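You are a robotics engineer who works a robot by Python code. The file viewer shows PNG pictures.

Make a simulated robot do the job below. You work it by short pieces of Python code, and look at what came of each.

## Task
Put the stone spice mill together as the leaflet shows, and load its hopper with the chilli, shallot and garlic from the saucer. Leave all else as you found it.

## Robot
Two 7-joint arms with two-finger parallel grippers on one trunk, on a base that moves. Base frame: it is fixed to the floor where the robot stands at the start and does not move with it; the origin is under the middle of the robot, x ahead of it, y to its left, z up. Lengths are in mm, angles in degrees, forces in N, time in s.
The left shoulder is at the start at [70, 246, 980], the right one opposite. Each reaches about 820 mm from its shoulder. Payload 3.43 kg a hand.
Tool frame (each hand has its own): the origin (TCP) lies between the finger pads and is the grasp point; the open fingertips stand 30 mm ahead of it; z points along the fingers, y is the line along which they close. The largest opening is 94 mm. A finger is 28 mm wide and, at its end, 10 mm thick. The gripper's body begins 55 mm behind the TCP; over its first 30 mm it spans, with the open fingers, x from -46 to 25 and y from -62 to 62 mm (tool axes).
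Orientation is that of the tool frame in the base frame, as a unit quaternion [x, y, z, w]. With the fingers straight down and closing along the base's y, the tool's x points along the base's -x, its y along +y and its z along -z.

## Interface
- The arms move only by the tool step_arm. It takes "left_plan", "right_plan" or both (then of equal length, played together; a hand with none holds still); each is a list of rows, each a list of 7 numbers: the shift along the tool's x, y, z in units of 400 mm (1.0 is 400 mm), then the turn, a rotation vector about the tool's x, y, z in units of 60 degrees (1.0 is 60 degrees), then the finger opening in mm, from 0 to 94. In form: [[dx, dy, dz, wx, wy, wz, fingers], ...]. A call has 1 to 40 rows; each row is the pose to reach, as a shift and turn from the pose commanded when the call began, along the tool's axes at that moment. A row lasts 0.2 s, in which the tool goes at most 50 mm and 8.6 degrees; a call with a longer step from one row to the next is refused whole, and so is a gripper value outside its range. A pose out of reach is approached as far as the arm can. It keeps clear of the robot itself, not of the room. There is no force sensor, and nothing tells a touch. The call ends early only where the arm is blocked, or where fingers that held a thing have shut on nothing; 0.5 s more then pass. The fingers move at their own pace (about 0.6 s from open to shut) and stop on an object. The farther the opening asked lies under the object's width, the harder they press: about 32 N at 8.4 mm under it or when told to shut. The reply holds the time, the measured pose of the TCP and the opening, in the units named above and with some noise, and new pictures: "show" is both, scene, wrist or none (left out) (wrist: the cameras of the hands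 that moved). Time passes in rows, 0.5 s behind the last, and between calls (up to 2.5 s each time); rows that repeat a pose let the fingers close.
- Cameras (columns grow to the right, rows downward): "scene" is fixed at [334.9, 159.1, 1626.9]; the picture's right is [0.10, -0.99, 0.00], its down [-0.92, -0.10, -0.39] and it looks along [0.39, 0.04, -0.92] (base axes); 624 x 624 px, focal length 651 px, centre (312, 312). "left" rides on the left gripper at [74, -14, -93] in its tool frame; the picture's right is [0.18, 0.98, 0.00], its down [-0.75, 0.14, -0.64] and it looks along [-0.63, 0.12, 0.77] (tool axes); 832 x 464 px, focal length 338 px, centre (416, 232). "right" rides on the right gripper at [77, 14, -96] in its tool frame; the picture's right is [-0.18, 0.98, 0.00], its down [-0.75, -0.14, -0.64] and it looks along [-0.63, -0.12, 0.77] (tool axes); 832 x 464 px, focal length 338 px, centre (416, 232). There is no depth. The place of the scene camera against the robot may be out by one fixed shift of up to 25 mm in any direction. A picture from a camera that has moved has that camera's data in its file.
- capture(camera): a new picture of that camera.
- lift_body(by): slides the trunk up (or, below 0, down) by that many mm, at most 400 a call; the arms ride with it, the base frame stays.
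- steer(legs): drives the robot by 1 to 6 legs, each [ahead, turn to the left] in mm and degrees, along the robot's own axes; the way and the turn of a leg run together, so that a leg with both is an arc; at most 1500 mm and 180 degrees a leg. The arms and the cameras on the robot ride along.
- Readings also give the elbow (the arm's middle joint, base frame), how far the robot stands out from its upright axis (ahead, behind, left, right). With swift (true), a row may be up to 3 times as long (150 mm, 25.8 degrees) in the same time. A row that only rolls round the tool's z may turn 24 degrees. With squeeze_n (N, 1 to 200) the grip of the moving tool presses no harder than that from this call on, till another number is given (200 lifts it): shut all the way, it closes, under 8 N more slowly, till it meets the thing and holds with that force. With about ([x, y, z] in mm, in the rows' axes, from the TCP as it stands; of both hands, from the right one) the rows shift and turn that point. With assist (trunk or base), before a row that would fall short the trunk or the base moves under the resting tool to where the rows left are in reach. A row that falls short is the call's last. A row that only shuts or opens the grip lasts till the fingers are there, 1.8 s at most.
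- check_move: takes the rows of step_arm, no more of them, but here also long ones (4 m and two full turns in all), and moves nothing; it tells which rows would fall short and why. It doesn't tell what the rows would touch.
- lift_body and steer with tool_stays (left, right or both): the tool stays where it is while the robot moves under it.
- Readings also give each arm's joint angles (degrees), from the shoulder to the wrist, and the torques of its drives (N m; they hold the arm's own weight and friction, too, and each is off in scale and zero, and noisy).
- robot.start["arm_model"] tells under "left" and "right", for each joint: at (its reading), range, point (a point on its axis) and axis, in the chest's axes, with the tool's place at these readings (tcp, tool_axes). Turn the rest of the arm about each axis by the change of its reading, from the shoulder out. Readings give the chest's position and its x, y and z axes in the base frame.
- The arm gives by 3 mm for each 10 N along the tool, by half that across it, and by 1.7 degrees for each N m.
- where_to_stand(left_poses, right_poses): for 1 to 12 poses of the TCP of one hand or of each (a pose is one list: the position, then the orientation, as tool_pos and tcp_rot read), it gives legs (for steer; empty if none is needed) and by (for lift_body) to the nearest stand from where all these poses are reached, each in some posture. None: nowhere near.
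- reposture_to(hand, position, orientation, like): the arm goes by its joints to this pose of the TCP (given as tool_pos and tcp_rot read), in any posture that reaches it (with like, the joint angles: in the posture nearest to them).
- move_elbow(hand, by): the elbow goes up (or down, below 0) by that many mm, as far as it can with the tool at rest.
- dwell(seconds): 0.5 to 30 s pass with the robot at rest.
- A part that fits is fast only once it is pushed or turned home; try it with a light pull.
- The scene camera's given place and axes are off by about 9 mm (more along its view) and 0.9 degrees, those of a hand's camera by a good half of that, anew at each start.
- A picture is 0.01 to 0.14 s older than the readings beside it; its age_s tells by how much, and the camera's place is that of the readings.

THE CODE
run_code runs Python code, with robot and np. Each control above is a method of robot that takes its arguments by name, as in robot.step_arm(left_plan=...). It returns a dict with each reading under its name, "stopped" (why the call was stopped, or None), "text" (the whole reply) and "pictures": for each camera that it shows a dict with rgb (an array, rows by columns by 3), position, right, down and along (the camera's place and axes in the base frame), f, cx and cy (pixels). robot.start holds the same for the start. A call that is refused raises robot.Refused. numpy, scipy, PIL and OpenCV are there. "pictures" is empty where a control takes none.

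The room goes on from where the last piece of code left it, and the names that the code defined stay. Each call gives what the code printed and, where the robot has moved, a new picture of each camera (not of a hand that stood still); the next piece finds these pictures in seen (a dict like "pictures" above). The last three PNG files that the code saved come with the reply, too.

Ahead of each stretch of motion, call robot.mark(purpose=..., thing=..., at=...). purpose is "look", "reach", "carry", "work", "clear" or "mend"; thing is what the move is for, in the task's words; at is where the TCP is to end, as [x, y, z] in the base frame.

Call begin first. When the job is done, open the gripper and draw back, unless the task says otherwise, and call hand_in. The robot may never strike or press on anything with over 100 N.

Request:
begin()

```text
The code runs in /workdir/runs/start0.
time: 0.0
left_tool_pos: [457.7, 248.8, 967.0]
left_tcp_rot: [0.0, 1.0, 0.0, -0.001]
left_finger_gap: 94.1
left_joint angles: [169.6, 21.4, 13.9, 105.6, -0.4, -83.7, 43.6]
left_joint torques: [11.1, -2.61, 2.94, -6.48, 0.05, 0.03, -0.02]
left_elbow: [144.1, 345.0, 1240.7]
right_tool_pos: [429.1, -190.9, 1001.8]
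right_tcp_rot: [0.0, 1.0, 0.0, 0.0]
right_finger_gap: 94.0
right_joint angles: [169.6, 26.3, 28.3, 107.0, -0.9, -92.9, 61.0]
right_joint torques: [9.0, -1.63, 3.9, -6.32, 0.13, -0.03, 0.11]
right_elbow: [146.2, -360.5, 1237.3]
trunk travel left (down, up): [-560.0, 280.0]
robot x, y, heading: [0.3, 2.1, -0.1]
stands out: [518.0, 272.0, 414.0, 437.0]
chest position: [0.5, 0.2, 980.2]
chest axes: [[1.0, 0.0, -0.0001], [0.0, 1.0, 0.0], [0.0001, 0.0, 1.0]]
at 0 s; pictures: scene, right, left
```

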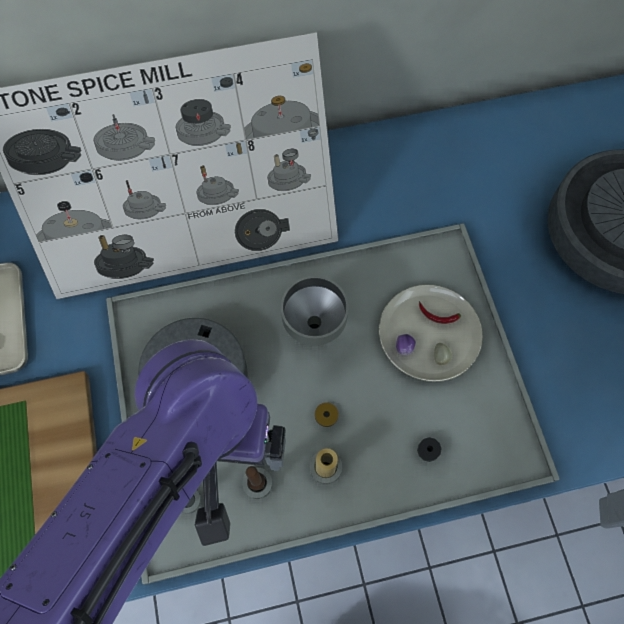

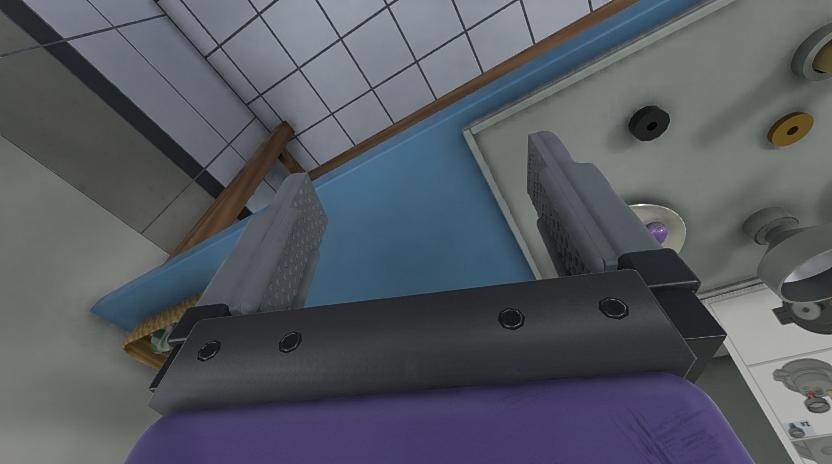

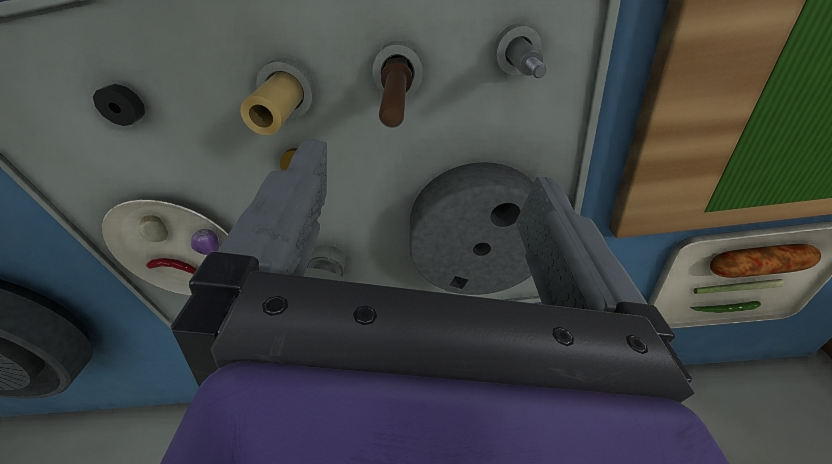

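```python
import numpy as np, cv2
from PIL import Image
S=robot.start
print(S.keys())
for k,v in S.items():
    if k not in('pictures','text'): print(k,v)
for c,p in S['pictures'].items():
    print(c,{k:(v if k!='rgb' else v.shape) for k,v in p.items()})
def crop(p,box,s,name):
    rgb=p['rgb'] if isinstance(p,dict) else p
    im=Image.fromarray(np.asarray(rgb).astype(np.uint8)).crop(box)
    im=im.resize((int(im.width*s),int(im.height*s)),Image.LANCZOS); im.save(name); return im
sc=S['pictures']['scene']
crop(sc,(0,20,350,310),4,'leaf.png')
crop(sc,(90,220,570,600),3,'tray.png')
```

```text
dict_keys(['stopped', 'text', 'time', 'left_tool_pos', 'left_tcp_rot', 'left_finger_gap', 'left_joint angles', 'left_joint torques', 'left_elbow', 'right_tool_pos', 'right_tcp_rot', 'right_finger_gap', 'right_joint angles', 'right_joint torques', 'right_elbow', 'trunk travel left (down, up)', 'robot x, y, heading', 'stands out', 'chest position', 'chest axes', 'pictures', 'arm_model'])
stopped None
time 0.0
left_tool_pos [457.7, 248.8, 967.0]
left_tcp_rot [0.0, 1.0, 0.0, -0.001]
left_finger_gap 94.1
left_joint angles [169.6, 21.4, 13.9, 105.6, -0.4, -83.7, 43.6]
left_joint torques [11.1, -2.61, 2.94, -6.48, 0.05, 0.03, -0.02]
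left_elbow [144.1, 345.0, 1240.7]
right_tool_pos [429.1, -190.9, 1001.8]
right_tcp_rot [0.0, 1.0, 0.0, 0.0]
right_finger_gap 94.0
right_joint angles [169.6, 26.3, 28.3, 107.0, -0.9, -92.9, 61.0]
right_joint torques [9.0, -1.63, 3.9, -6.32, 0.13, -0.03, 0.11]
right_elbow [146.2, -360.5, 1237.3]
trunk travel left (down, up) [-560.0, 280.0]
robot x, y, heading [0.3, 2.1, -0.1]
stands out [518.0, 272.0, 414.0, 437.0]
chest position [0.5, 0.2, 980.2]
chest axes [[1.0, 0.0, -0.0001], [0.0, 1.0, 0.0], [0.0001, 0.0, 1.0]]
arm_model {'left': {'at': [169.6, 21.36, 13.95, 105.62, -0.36, -83.71, 43.6], 'range': [[-66.0, 170.0], [-23.0, 147.0], [-147.0, 147.0], [2.0, 144.0], [-164.0, 164.0], [-164.0, 164.0], [-172.0, 172.0]], 'point': [[69.9, 177.1, 0.1], [69.9, 246.3, 0.1], [84.5, 277.9, 79.6], [147.3, 345.0, 262.7], [255.1, 320.0, 252.6], [457.3, 248.5, 177.1], [457.3, 248.5, 122.1]], 'axis': [[0.0, -1.0, 0.0], [-0.9836, 0.0, 0.1804], [-0.168, -0.3641, -0.9161], [0.1733, 0.9039, -0.3911], [-0.8894, 0.3143, 0.3321], [-0.5972, -0.6271, 0.5001], [-0.0002, 0.0001, 1.0]], 'slides': [False, False, False, False, False, False, False], 'tcp': [457.4, 248.5, -12.9], 'tool_axes': [[-1.0, -0.0001, -0.0002], [-0.0001, 1.0, -0.0001], [0.0002, -0.0001, -1.0]]}, 'right': {'at': [169.6, 26.31, 28.34, 106.96, -0.95, -92.95, 61.05], 'range': [[-66.0, 170.0], [-23.0, 147.0], [-147.0, 147.0], [2.0, 144.0], [-164.0, 164.0], [-164.0, 164.0], [-172.0, 172.0]], 'point': [[69.9, -177.1, 0.1], [69.9, -246.3, 0.1], [83.9, -284.8, 76.7], [143.5, -362.0, 256.8], [243.4, -313.5, 259.6], [429.3, -191.5, 211.6], [429.3, -191.5, 156.6]], 'axis': [[0.0, -1.0, 0.0], [0.9836, 0.0, -0.1804], [0.1617, -0.4433, 0.8817], [-0.3965, 0.789, 0.4694], [0.8172, 0.5363, -0.2111], [0.758, -0.4192, -0.4997], [0.0006, 0.0001, -1.0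]], 'slides': [False, False, False, False, False, False, False], 'tcp': [429.4, -191.5, 21.6], 'tool_axes': [[-1.0, 0.0, -0.0006], [0.0, 1.0, 0.0001], [0.0006, 0.0001, -1.0]]}}
scene {'position': array([ 334.9,  159.1, 1626.9]), 'right': array([ 0.104 , -0.9946,  0.    ]), 'down': array([-0.9163, -0.0958, -0.3889]), 'along': array([ 0.3868,  0.0404, -0.9213]), 'f': 651.4, 'cx': 312.0, 'cy': 312.0, 'age_s': 0.092, 'rgb': (624, 624, 3)}
right {'position': array([ 353.4, -176.5, 1096.3]), 'right': array([1.830e-01, 9.831e-01, 1.000e-04]), 'down': array([ 0.7541, -0.1405,  0.6415]), 'along': array([ 0.6306, -0.1173, -0.7672]), 'f': 338.2, 'cx': 416.0, 'cy': 232.0, 'age_s': 0.038, 'rgb': (464, 832, 3)}
left {'position': array([ 383.2,  235.1, 1059.7]), 'right': array([-1.835e-01,  9.830e-01,  1.000e-04]), 'down': array([0.7538, 0.1407, 0.6419]), 'along': array([ 0.6309,  0.1179, -0.7668]), 'f': 338.2, 'cx': 416.0, 'cy': 232.0, 'age_s': 0.04, 'rgb': (464, 832, 3)}
at 0 s; pictures: leaf.png, tray.png
```

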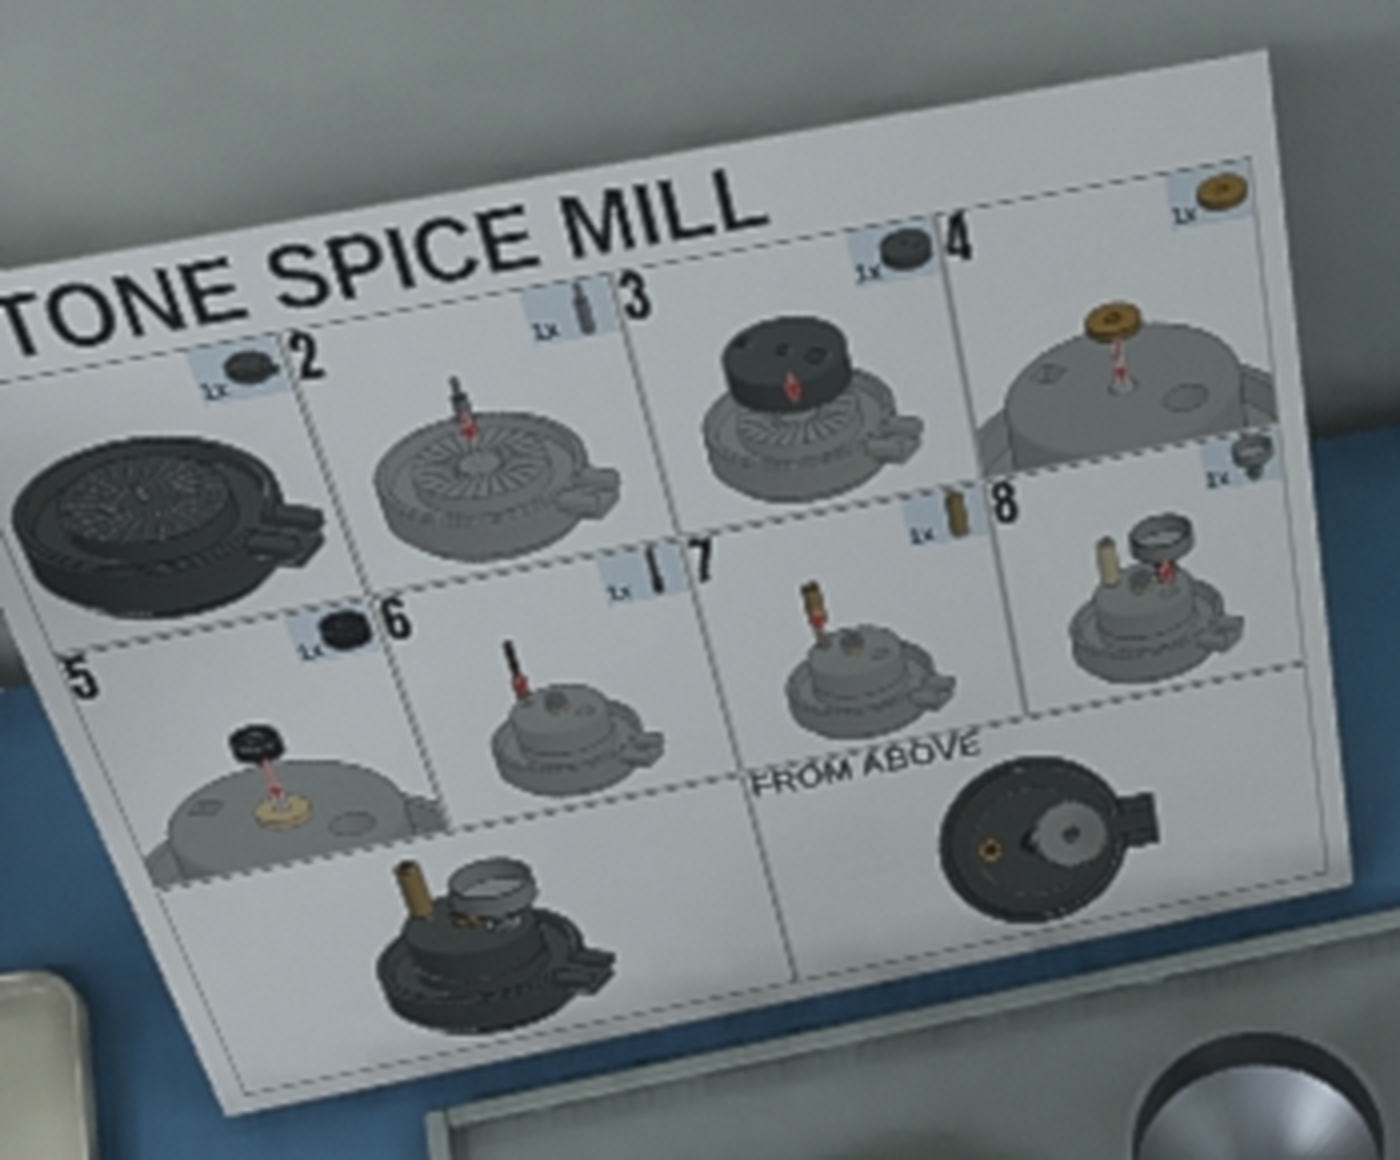

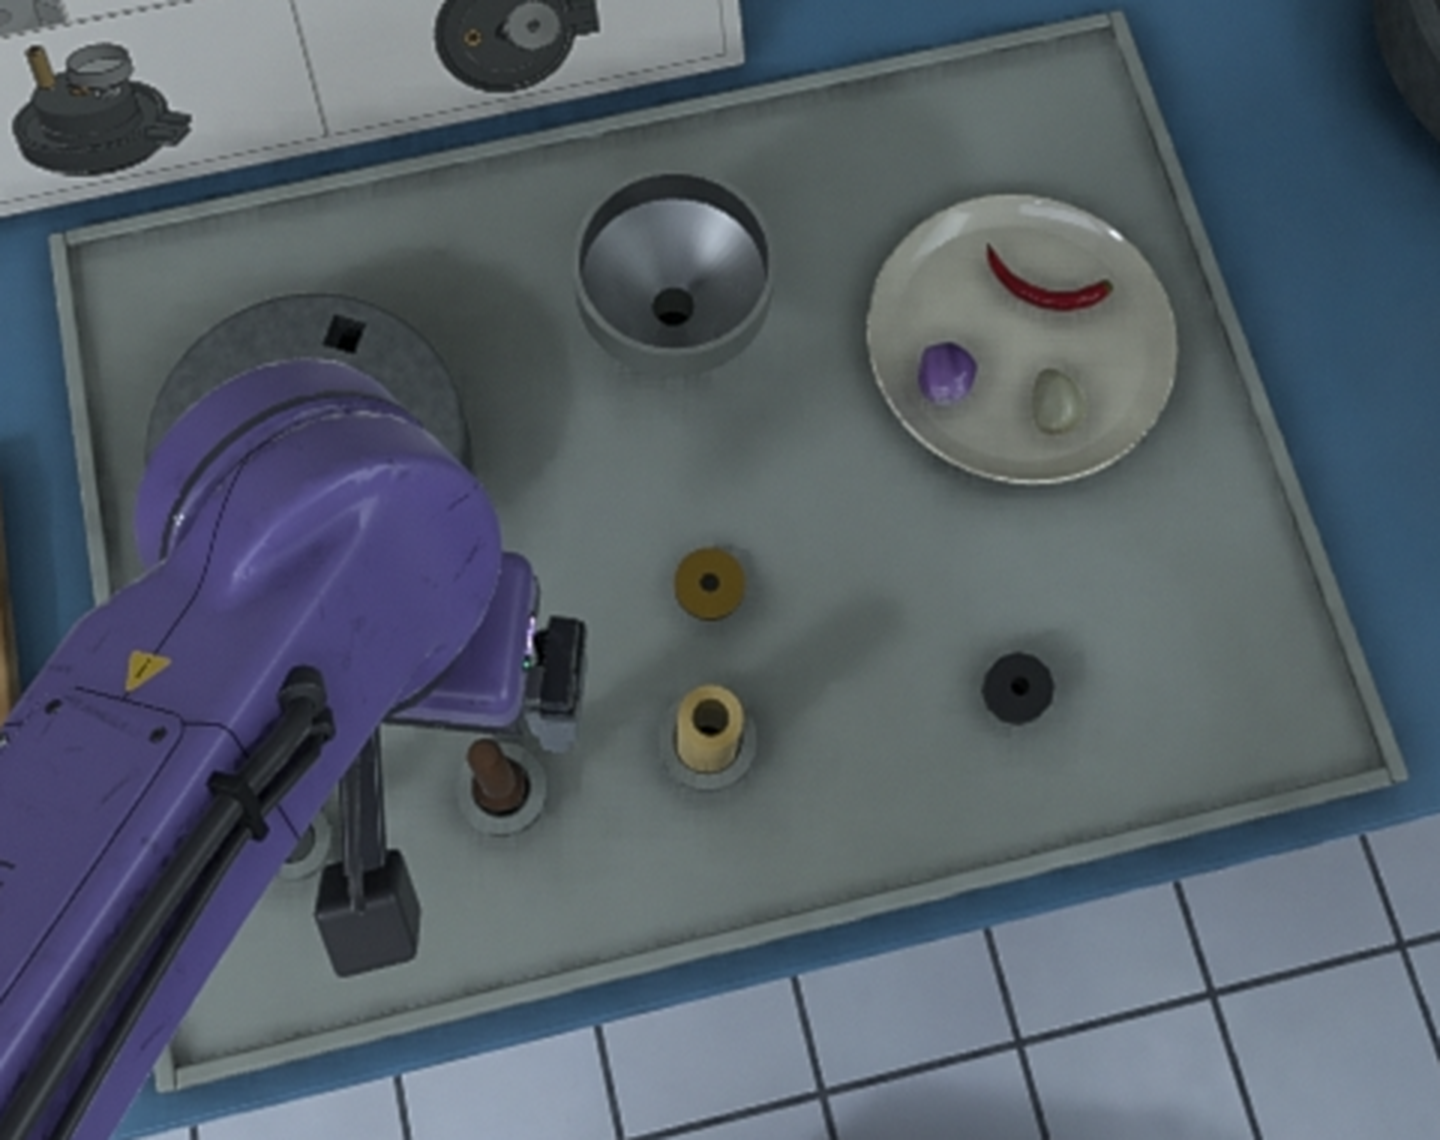

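```python
def cap(c,n=4):
    ps=[robot.capture(camera=c) for i in range(n)]
    p=dict(ps[-1]['pictures'][c])
    p['rgb']=np.mean([q['pictures'][c]['rgb'].astype(float) for q in ps],0).round().astype(np.uint8)
    for k in('position','right','down','along'):
        p[k]=np.mean([q['pictures'][c][k] for q in ps],0)
    p['r']=ps[-1]
    return p
s0=cap('scene',8); l0=cap('left',8); r0=cap('right',8)
print(s0['r']['text'])
crop(l0,(220,0,620,310),3.5,'a.png')
crop(r0,(560,0,832,464),3,'b.png')
# rectify leaflet
src=np.float32([[-22,91],[317,32],[338,241],[57,299]])
dst=np.float32([[0,0],[1500,0],[1500,1100],[0,1100]])
H=cv2.getPerspectiveTransform(src,dst)
Image.fromarray(cv2.warpPerspective(s0['rgb'],H,(1500,1100),flags=cv2.INTER_LANCZOS4)).save('c.png')
```

```text
taken
at 0 s; pictures: a.png, b.png, c.png
```

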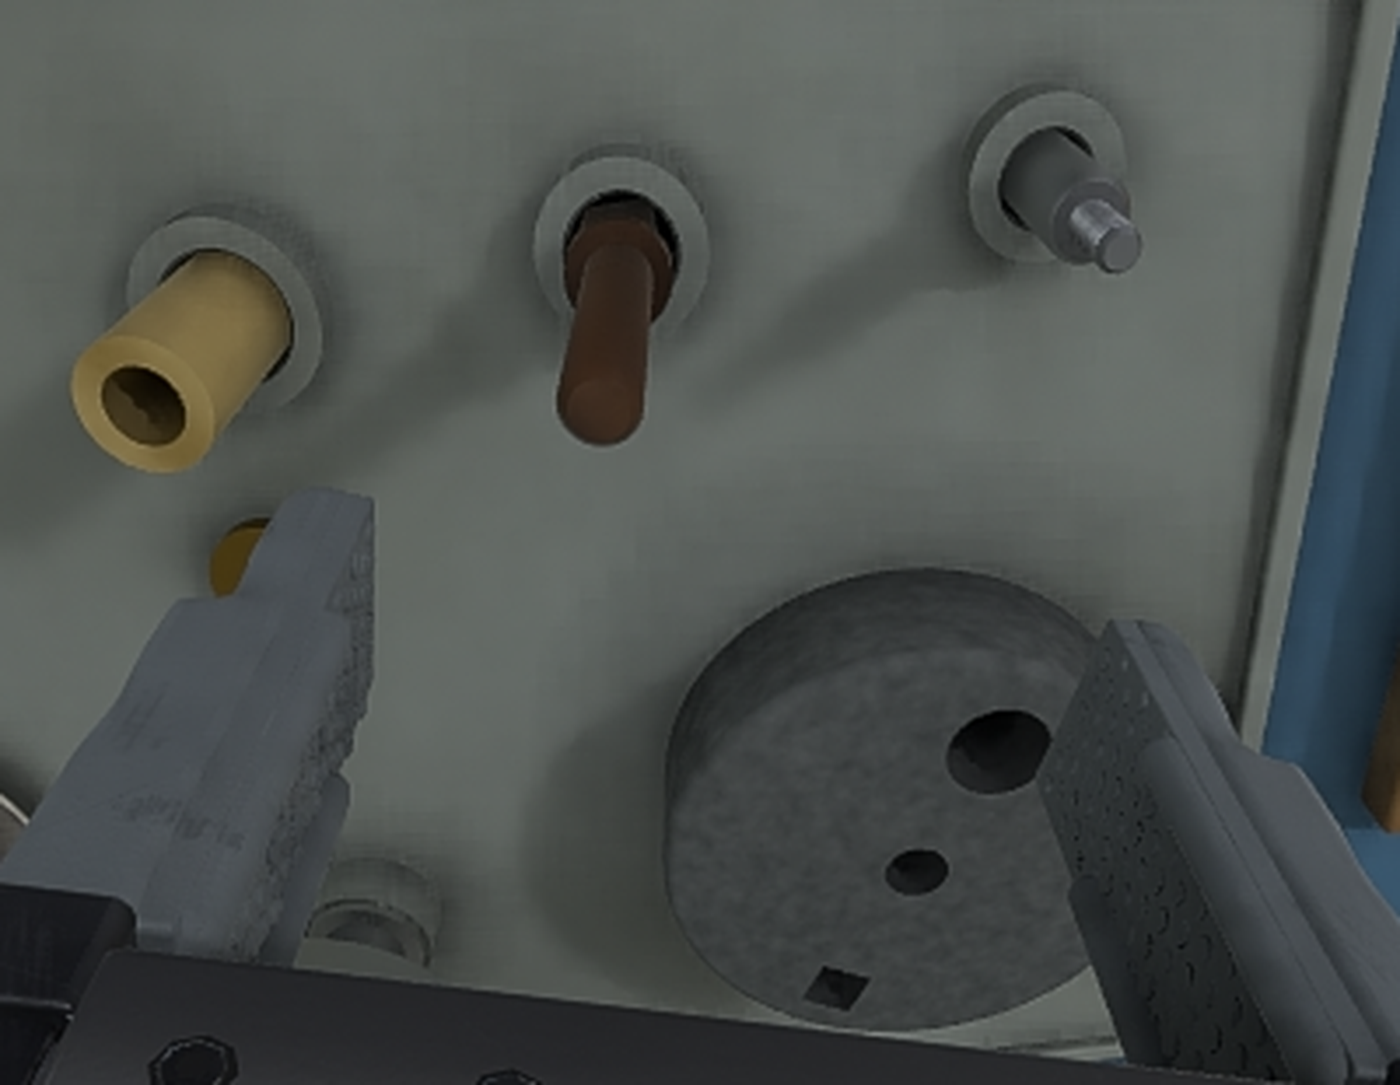

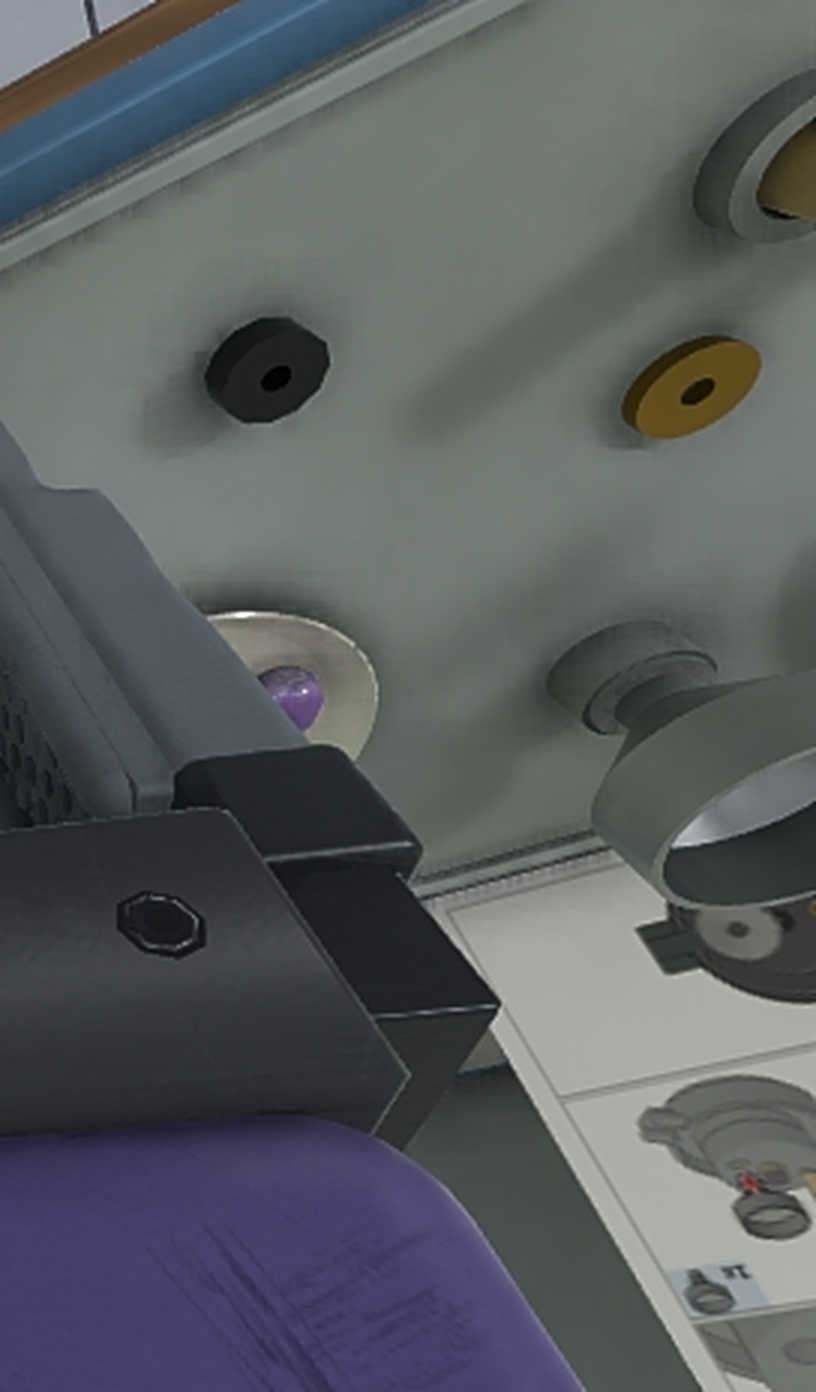

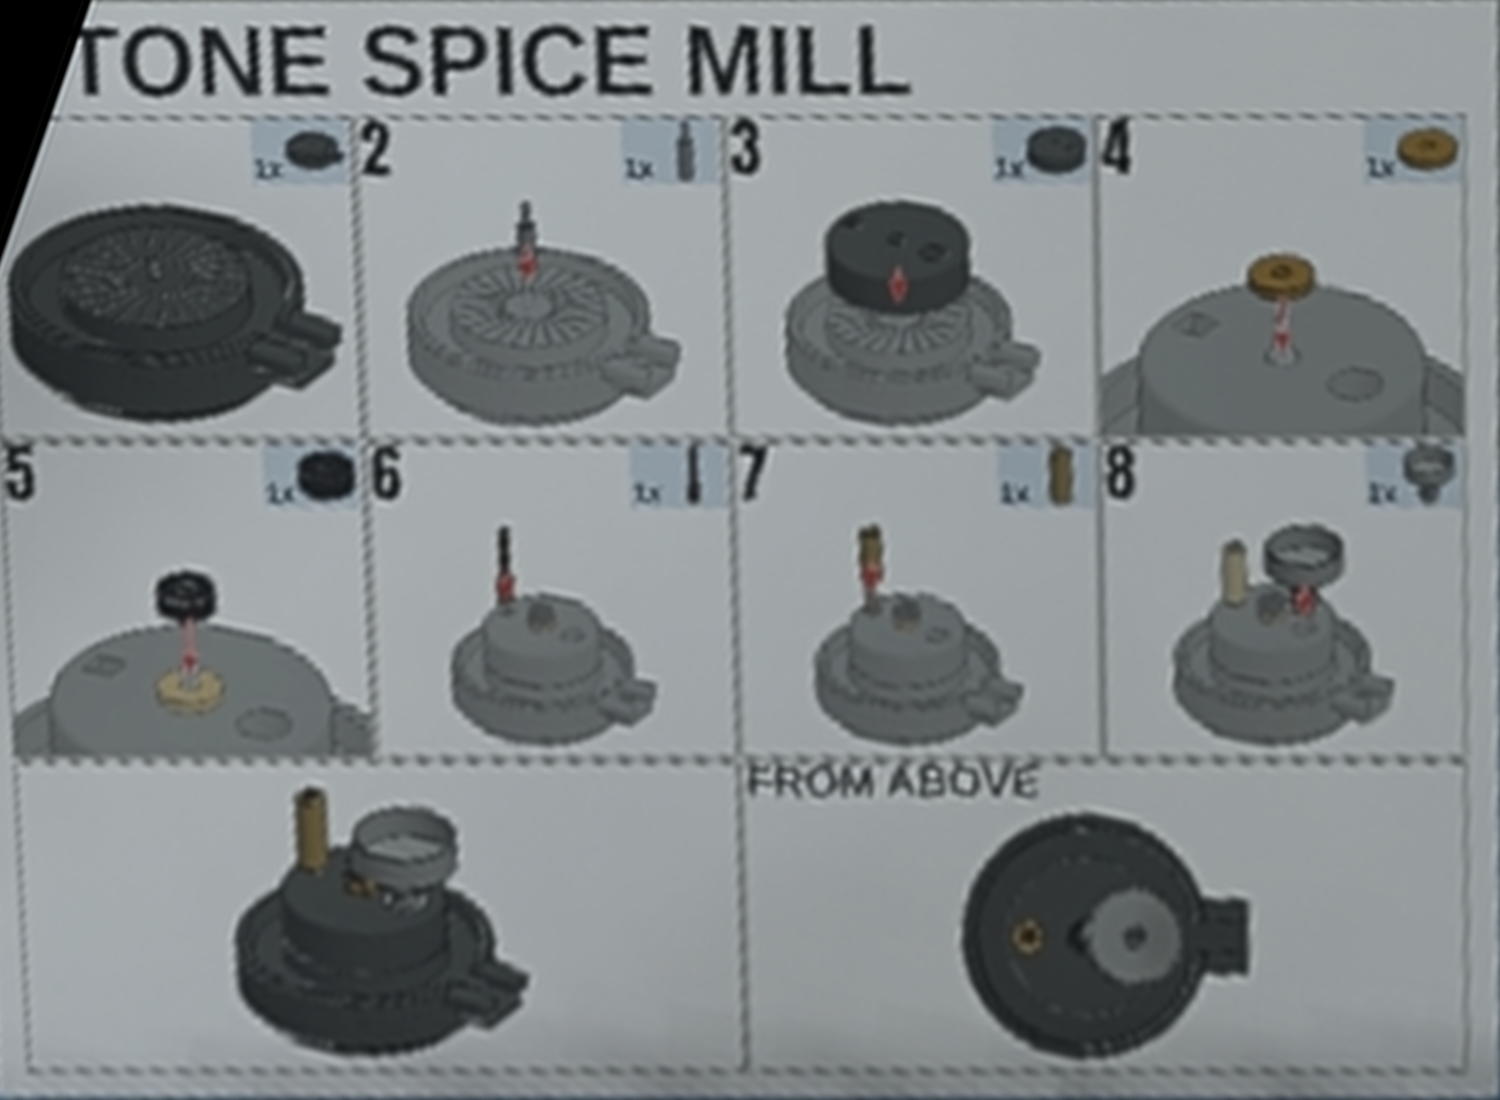

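```python
from scipy.spatial.transform import Rotation as Rot
from scipy.optimize import least_squares
np.set_printoptions(precision=2,suppress=True,linewidth=160)
def ray(p,uv):
    d=p['along']+p['right']*(uv[0]-p['cx'])/p['f']+p['down']*(uv[1]-p['cy'])/p['f']
    return np.array(p['position'],float),d/np.linalg.norm(d)
def proj(p,X):
    d=np.asarray(X,float)-p['position']
    z=d@p['along']
    return np.stack([p['cx']+p['f']*(d@p['right'])/z,p['cy']+p['f']*(d@p['down'])/z],-1)
def onz(p,uv,z):
    o,d=ray(p,uv); return o+d*(z-o[2])/d[2]
def tri(*obs):
    A=np.zeros((3,3));b=np.zeros(3)
    for p,uv in obs:
        o,d=ray(p,uv);M=np.eye(3)-np.outer(d,d);A+=M;b+=M@o
    X=np.linalg.solve(A,b)
    return X,[proj(p,X)-uv for p,uv in obs]
T=lambda x,y:(90+x/3,220+y/3)
L=lambda x,y:(220+x/3.5,y/3.5)
R_=lambda x,y:(560+x/3,y/3)
print('nut',tri((s0,T(1019,686)),(l0,(114,107)),(r0,R_(276,378))))
print('nut lr',tri((l0,(114,107)),(r0,R_(276,378))))
print('washer',tri((s0,T(710,582)),(r0,R_(697,391))))
print('sleeve top',tri((s0,T(710,717)),(l0,L(144,405))))
print('peg top',tri((s0,T(484,755)),(l0,L(601,410))))
print('sq hole',tri((s0,T(345,334)),(l0,L(836,988))))
print('shallot',tri((s0,T(947,373)),(l0,(205,241)),(r0,R_(290,697))))
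crop(l0,(0,60,330,420),4,'a.png')
crop(s0,(520,130,624,310),7,'b.png')
```

```text
nut (array([517.56,  21.09, 790.1 ]), [array([ 4.09, -3.21]), array([ 3.44, -4.41]), array([ 4.57, -1.7 ])])
nut lr (array([520.13,  17.7 , 790.1 ]), [array([-0.01, -1.97]), array([-0.  ,  1.56])])
washer (array([550.41, 160.52, 779.08]), [array([ 1.16, -2.45]), array([ 2.35, -3.78])])
sleeve top (array([474.72, 157.09, 859.03]), [array([-0.52, -0.96]), array([-1.35, -2.01])])
peg top (array([441.98, 235.61, 911.29]), [array([0.54, 0.31]), array([1.22, 0.86])])
sq hole (array([627.54, 327.57, 831.48]), [array([ 2.26, -0.19]), array([2.93, 0.13])])
shallot (array([656.28,  59.63, 789.25]), [array([ 2.98, -2.53]), array([ 1.27, -1.88]), array([ 3.14, -1.81])])
at 0 s; pictures: a.png, b.png
```

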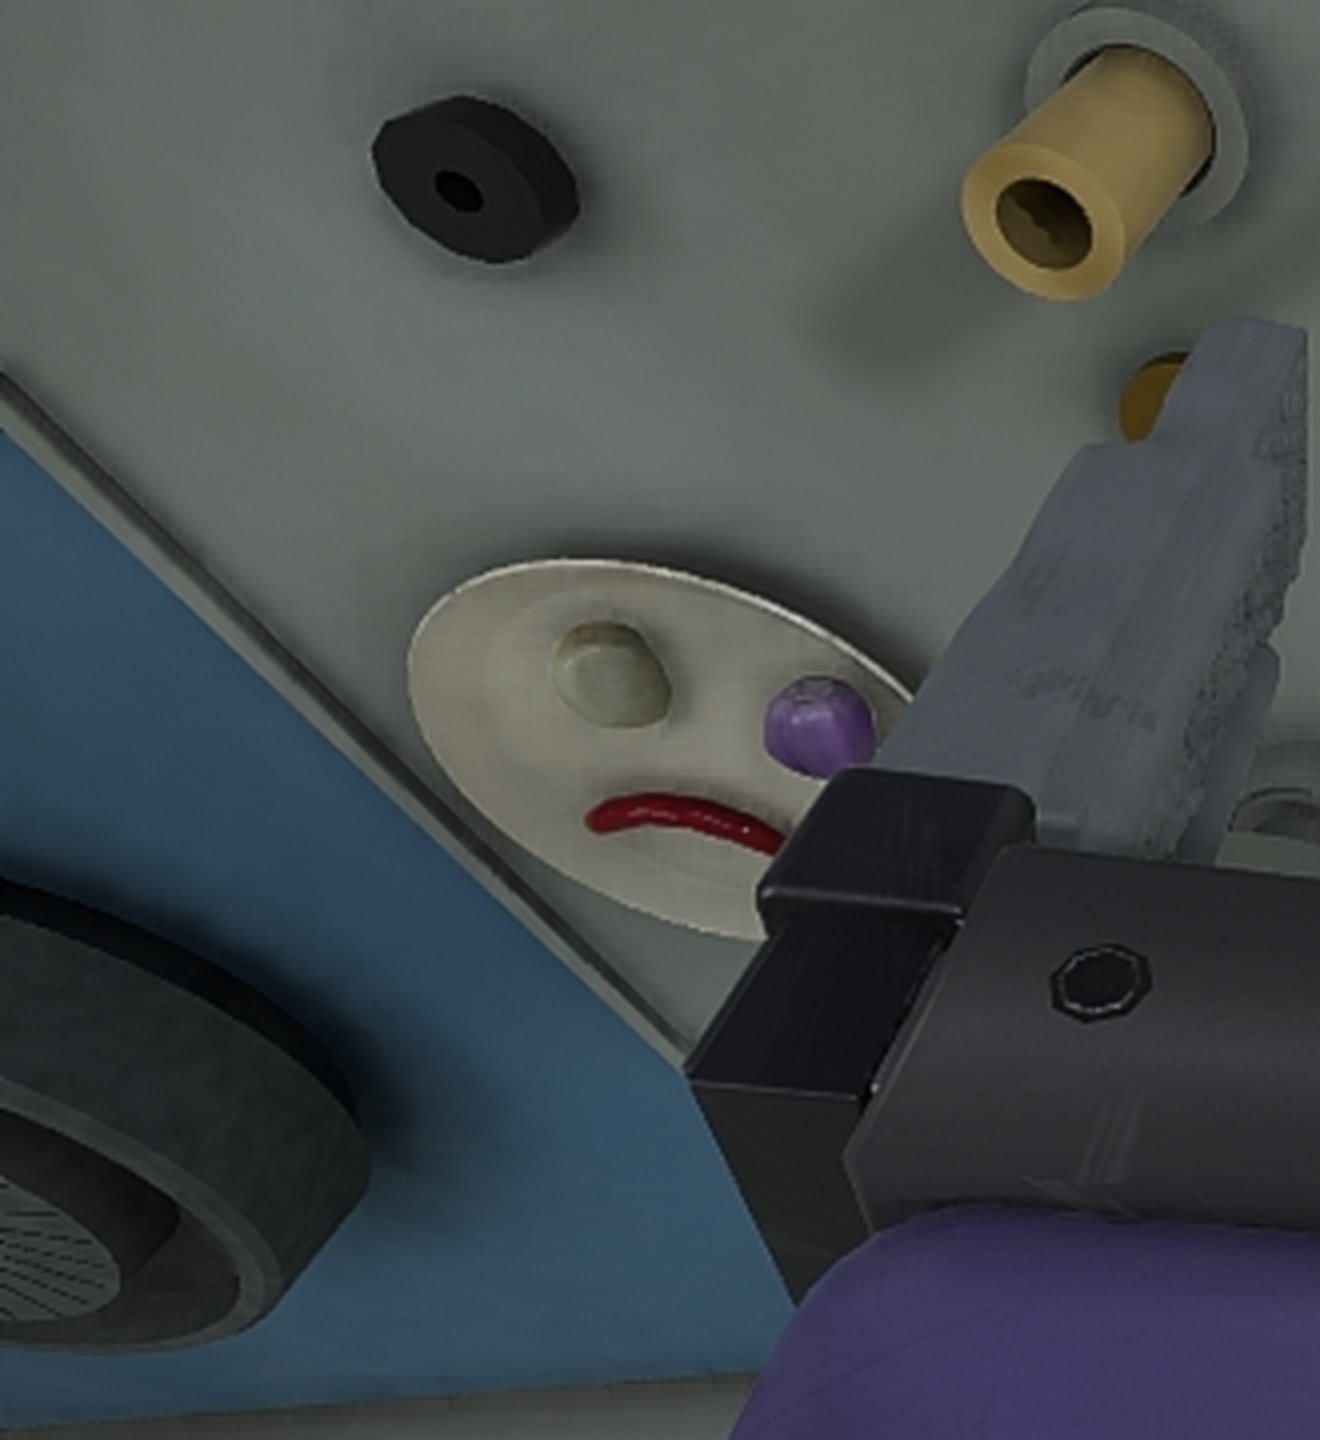

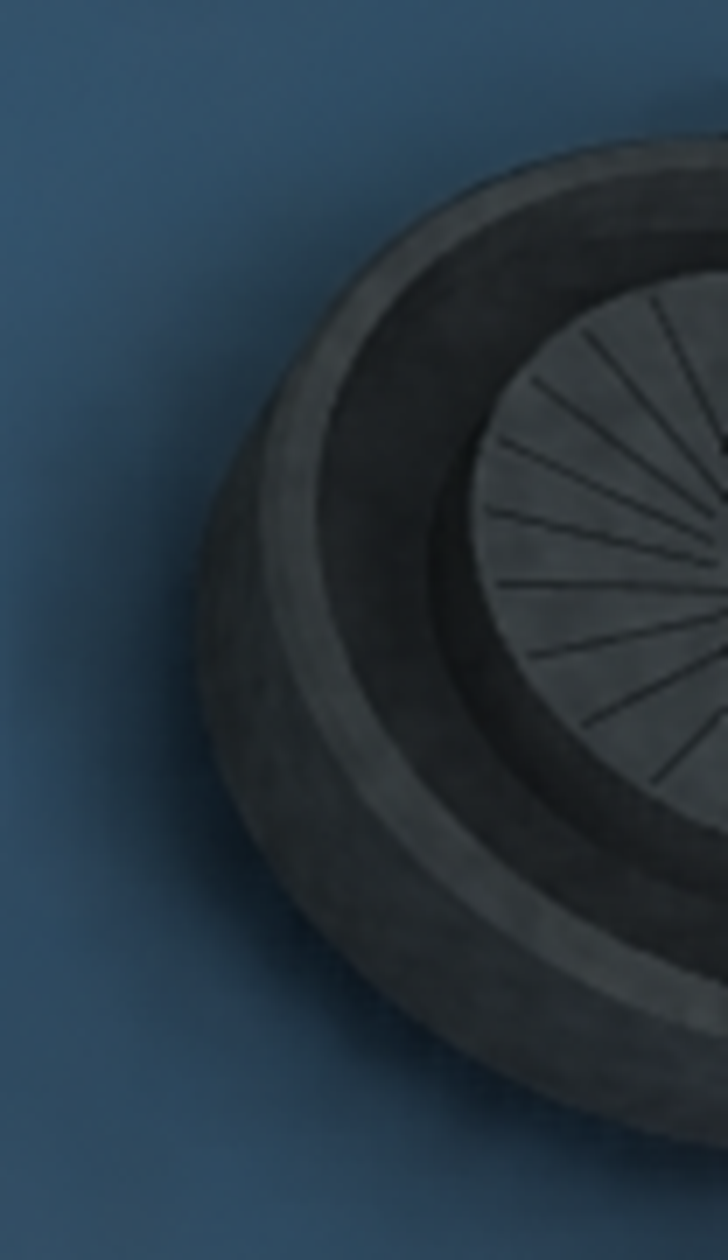

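```python
def fitc(P):
    P=np.array(P)[:,:2];A=np.c_[2*P,np.ones(len(P))];b=(P**2).sum(1)
    s=np.linalg.lstsq(A,b,rcond=None)[0];r=np.sqrt(s[2]+s[0]**2+s[1]**2)
    return s[:2],r,np.std(np.linalg.norm(P-s[:2],axis=1))
def ortho(p,z,c,half,s,name=None,gain=1,grid=None):
    # top view: up=+x, left=+y
    n=int(2*half*s)
    jj,ii=np.meshgrid(np.arange(n),np.arange(n))
    X=np.stack([c[0]+half-(ii+.5)/s,c[1]+half-(jj+.5)/s,np.full(ii.shape,float(z))],-1)
    uv=(proj(p,X)-0.5).astype(np.float32)
    im=cv2.remap(p['rgb'],uv[...,0],uv[...,1],cv2.INTER_CUBIC)
    im=np.clip(im.astype(float)*gain,0,255).astype(np.uint8)
    if grid:
        for x in np.arange(np.ceil((c[0]-half)/grid)*grid,c[0]+half,grid):
            i=int((c[0]+half-x)*s); im[min(i,n-1),::4]=(255,255,0); cv2.putText(im,'%d'%x,(2,i-2),0,0.45,(255,255,0),1)
        for y in np.arange(np.ceil((c[1]-half)/grid)*grid,c[1]+half,grid):
            j=int((c[1]+half-y)*s); im[::4,min(j,n-1)]=(255,255,0); cv2.putText(im,'%d'%y,(j+2,12),0,0.45,(255,255,0),1)
    if name: Image.fromarray(im).save(name)
    return im
ortho(s0,770,(700,100),500,1.3,'a.png',1.3,100)
ortho(l0,825,(580,335),100,5,'b.png',2,20)
for z in (815,825,835):
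    print(z,fitc([onz(l0,L(*q),z) for q in [(666,850),(700,950),(800,1018),(900,1031),(1000,1015),(1080,972),(950,646),(850,660),(750,715)]]),onz(l0,L(917,872),z),onz(l0,L(1000,752),z),onz(l0,L(836,988),z))
B=lambda x,y:(520+x/7,130+y/7)
A_=lambda x,y:(x/4,60+y/4)
for z in (820,830,840,850):
    print(z,'bed',fitc([onz(s0,B(*q),z) for q in [(728,270),(600,305),(500,400),(470,510),(495,620),(570,730),(728,830)]]),
      'rim',fitc([onz(s0,B(*q),z) for q in [(728,135),(520,180),(360,290),(262,480),(290,670),(420,870),(728,1040)]]),
      'rimL',fitc([onz(l0,A_(*q),z) for q in [(0,1077),(130,1140),(250,1232),(280,1290),(240,1335),(130,1355),(0,1340)]]))
```

```text
815 (array([591.37, 340.69]), np.float64(71.40571763936497), np.float64(0.744568776912915)) [594.26 340.7  815.  ] [549.74 348.84 815.  ] [645.53 331.1  815.  ]
825 (array([582.86, 336.38]), np.float64(68.48762537787313), np.float64(0.7141409560338904)) [585.63 336.39 825.  ] [542.94 344.19 825.  ] [634.81 327.18 825.  ]
835 (array([574.36, 332.06]), np.float64(65.56953311638637), np.float64(0.6837131351548436)) [577.01 332.07 835.  ] [536.13 339.54 835.  ] [624.09 323.26 835.  ]
820 bed (array([ 881.57, -254.36]), np.float64(70.73231928631704), np.float64(0.18620470364445174)) rim (array([ 874.31, -251.7 ]), np.float64(110.54187439486688), np.float64(1.3498160586297667)) rimL (array([ 908.68, -282.51]), np.float64(117.90433201086687), np.float64(1.9111284362460284))
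830 bed (array([ 874.8 , -249.23]), np.float64(69.85572591326236), np.float64(0.1838970483752035)) rim (array([ 867.62, -246.61]), np.float64(109.17191684892084), np.float64(1.3330876405017178)) rimL (array([ 886.75, -260.92]), np.float64(112.98550297422683), np.float64(1.8313984222178448))
840 bed (array([ 868.02, -244.11]), np.float64(68.9791325402287), np.float64(0.1815893931058502)) rim (array([ 860.94, -241.52]), np.float64(107.80195930297467), np.float64(1.3163592223735232)) rimL (array([ 864.83, -239.32]), np.float64(108.06667393757346), np.float64(1.7516684081897793))
850 bed (array([ 861.25, -238.99]), np.float64(68.10253916719574), np.float64(0.1792817378365202)) rim (array([ 854.25, -236.43]), np.float64(106.43200175703925), np.float64(1.2996308042453126)) rimL (array([ 842.91, -217.73]), np.float64(103.14784490093156), np.float64(1.671938394161771))
at 0 s; pictures: a.png, b.png
```

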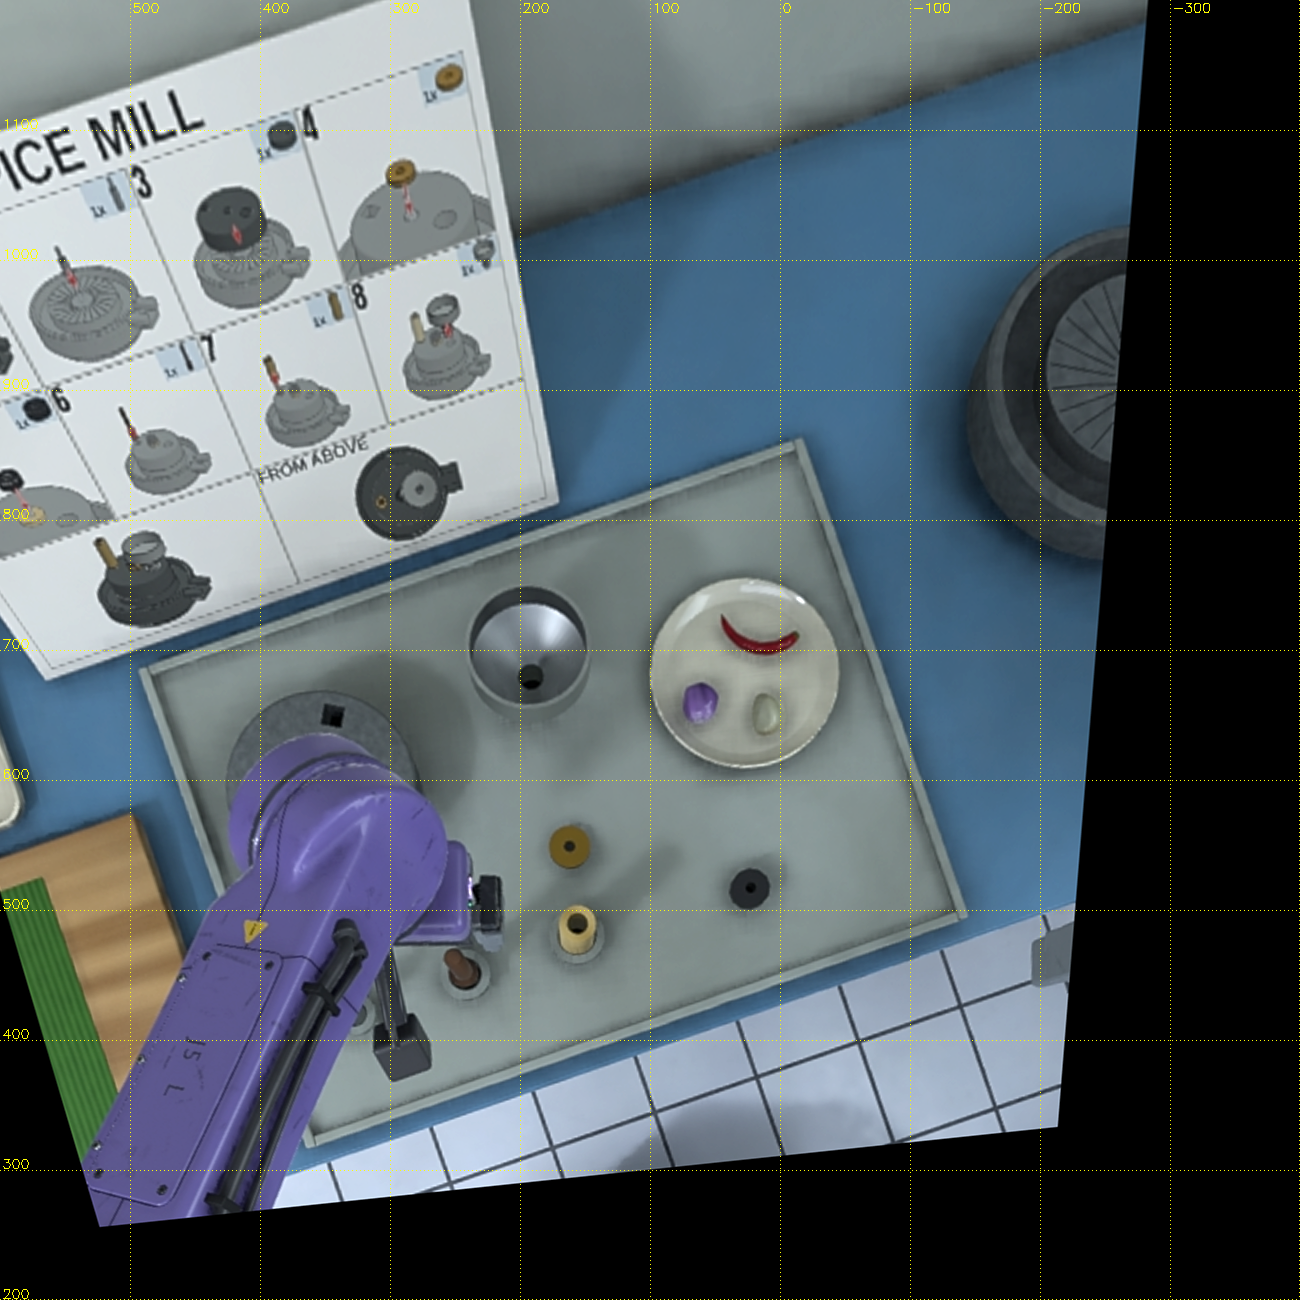

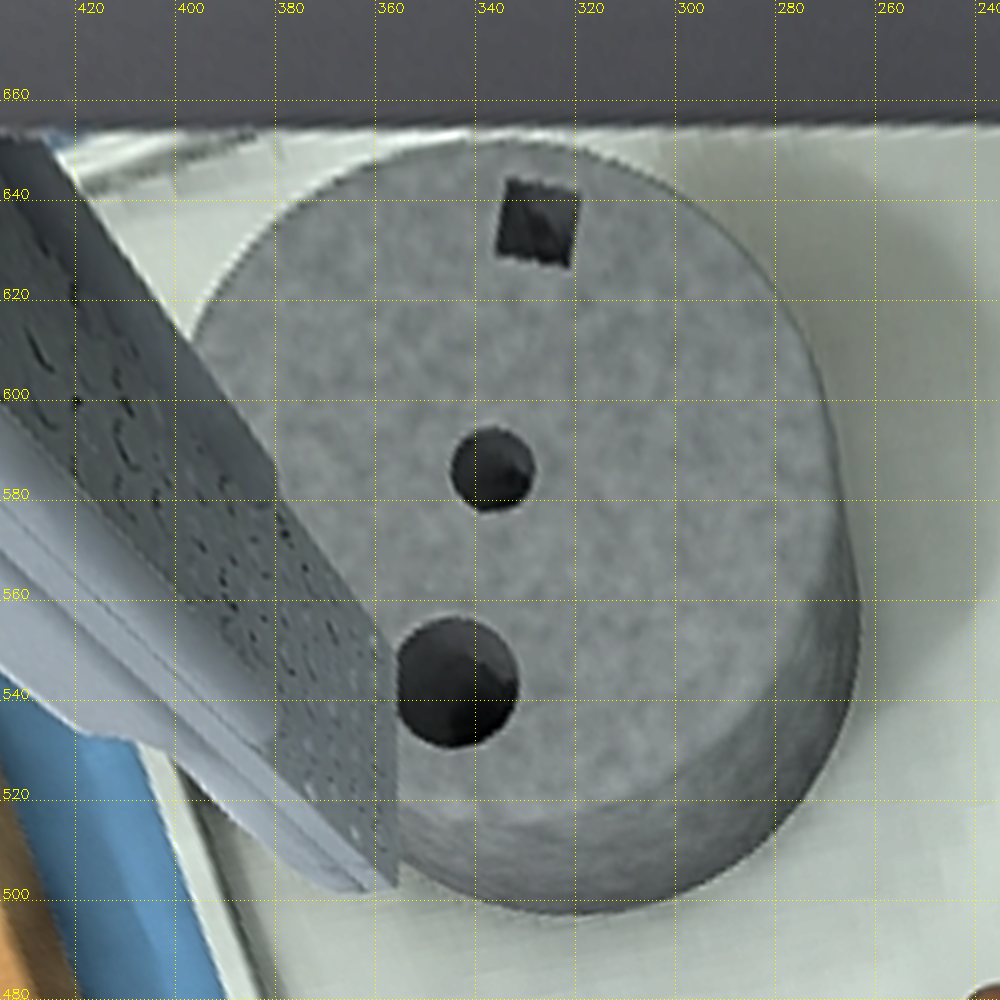

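```python
AM=S['arm_model']
for pose in ([865,-241,930,0,1,0,0],[1000,-200,930,0,1,0,0],[1080,-180,930,0,1,0,0]):
    for h in('left','right'):
        try:
            r=robot.where_to_stand(**{h+'_poses':[pose]}); print(pose[:3],h,r['text'])
        except Exception as e: print(e)
r=robot.where_to_stand(right_poses=[[865,-241,930,0,1,0,0],[450,240,880,0,1,0,0],[660,190,880,0,1,0,0]]);print(r)
# finger shape from the hand cameras
def toolpose(r,h): return np.array(r[h+'_tool_pos'],float),Rot.from_quat(r[h+'_tcp_rot']).as_matrix()
def side(p,P,R,y,name):
    s=8;jj,ii=np.meshgrid(np.arange(100*s),np.arange(110*s))
    X=np.stack([-50+jj/s,np.full(ii.shape,y),-65+ii/s],-1)@R.T+P
    uv=(proj(p,X)-.5).astype(np.float32);im=cv2.remap(p['rgb'],uv[...,0],uv[...,1],cv2.INTER_CUBIC)
    im=np.clip(im*2.0,0,255).astype(np.uint8)
    for x in range(-40,50,10): im[::5,(x+50)*s]=(255,255,0)
    for z in range(-60,45,10): im[(z+65)*s,::5]=(255,255,0)
    return im
P,R=toolpose(S,'left');a=side(l0,P,R,47,0)
P,R=toolpose(S,'right');b=side(r0,P,R,-47,0)
Image.fromarray(np.hstack([a,b])).save('a.png')
crop(r0,(60,0,660,330),2.4,'b.png')
U=np.array([np.cos(np.radians(19)),np.sin(np.radians(19)),0]);V=np.array([-U[1],U[0],0])
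for uv,z in(((288,127),0),((450,110),150),((450,110),700),((470,117),770),((92,310),770)):
    X=onz(r0,uv,z);print(uv,X,X@U,X@V)
```

```text
[865, -241, 930] left legs: [[0.0, -38.7], [480.2, 0.0], [0.0, 38.7]]
by: 0.0
[865, -241, 930] right legs: [[300.0, 0.0]]
by: 100.0
[1000, -200, 930] left legs: [[0.0, -45.0], [636.4, 0.0], [0.0, 45.0]]
by: 0.0
[1000, -200, 930] right legs: [[0.0, -31.0], [437.3, 0.0], [0.0, 61.0]]
by: 0.0
[1080, -180, 930] left legs: [[0.0, -45.0], [636.4, 0.0], [0.0, 30.0]]
by: 100.0
[1080, -180, 930] right legs: [[0.0, -31.0], [437.3, 0.0], [0.0, 91.0]]
by: 0.0
{'stopped': None, 'text': 'legs: [[225.0, 0.0], [0.0, 30.0]]\nby: 0.0', 'legs': [[225.0, 0.0], [0.0, 30.0]], 'by': 0.0, 'pictures': {}}
(288, 127) [ 724.6  -682.17    0.  ] 463.02710698803816 -880.9134976424937
(450, 110) [ 710.63 -145.97  150.  ] 624.3858160654787 -369.375248475958
(450, 110) [ 503.   -163.71  700.  ] 422.2973854507661 -318.5568095521118
(470, 117) [ 486.99 -147.54  770.  ] 412.42380971375866 -298.05169415567667
(92, 310) [ 684.89 -751.57  770.  ] 402.8936905848211 -933.6007204842125
at 0 s; pictures: scene, a.png, b.png
```

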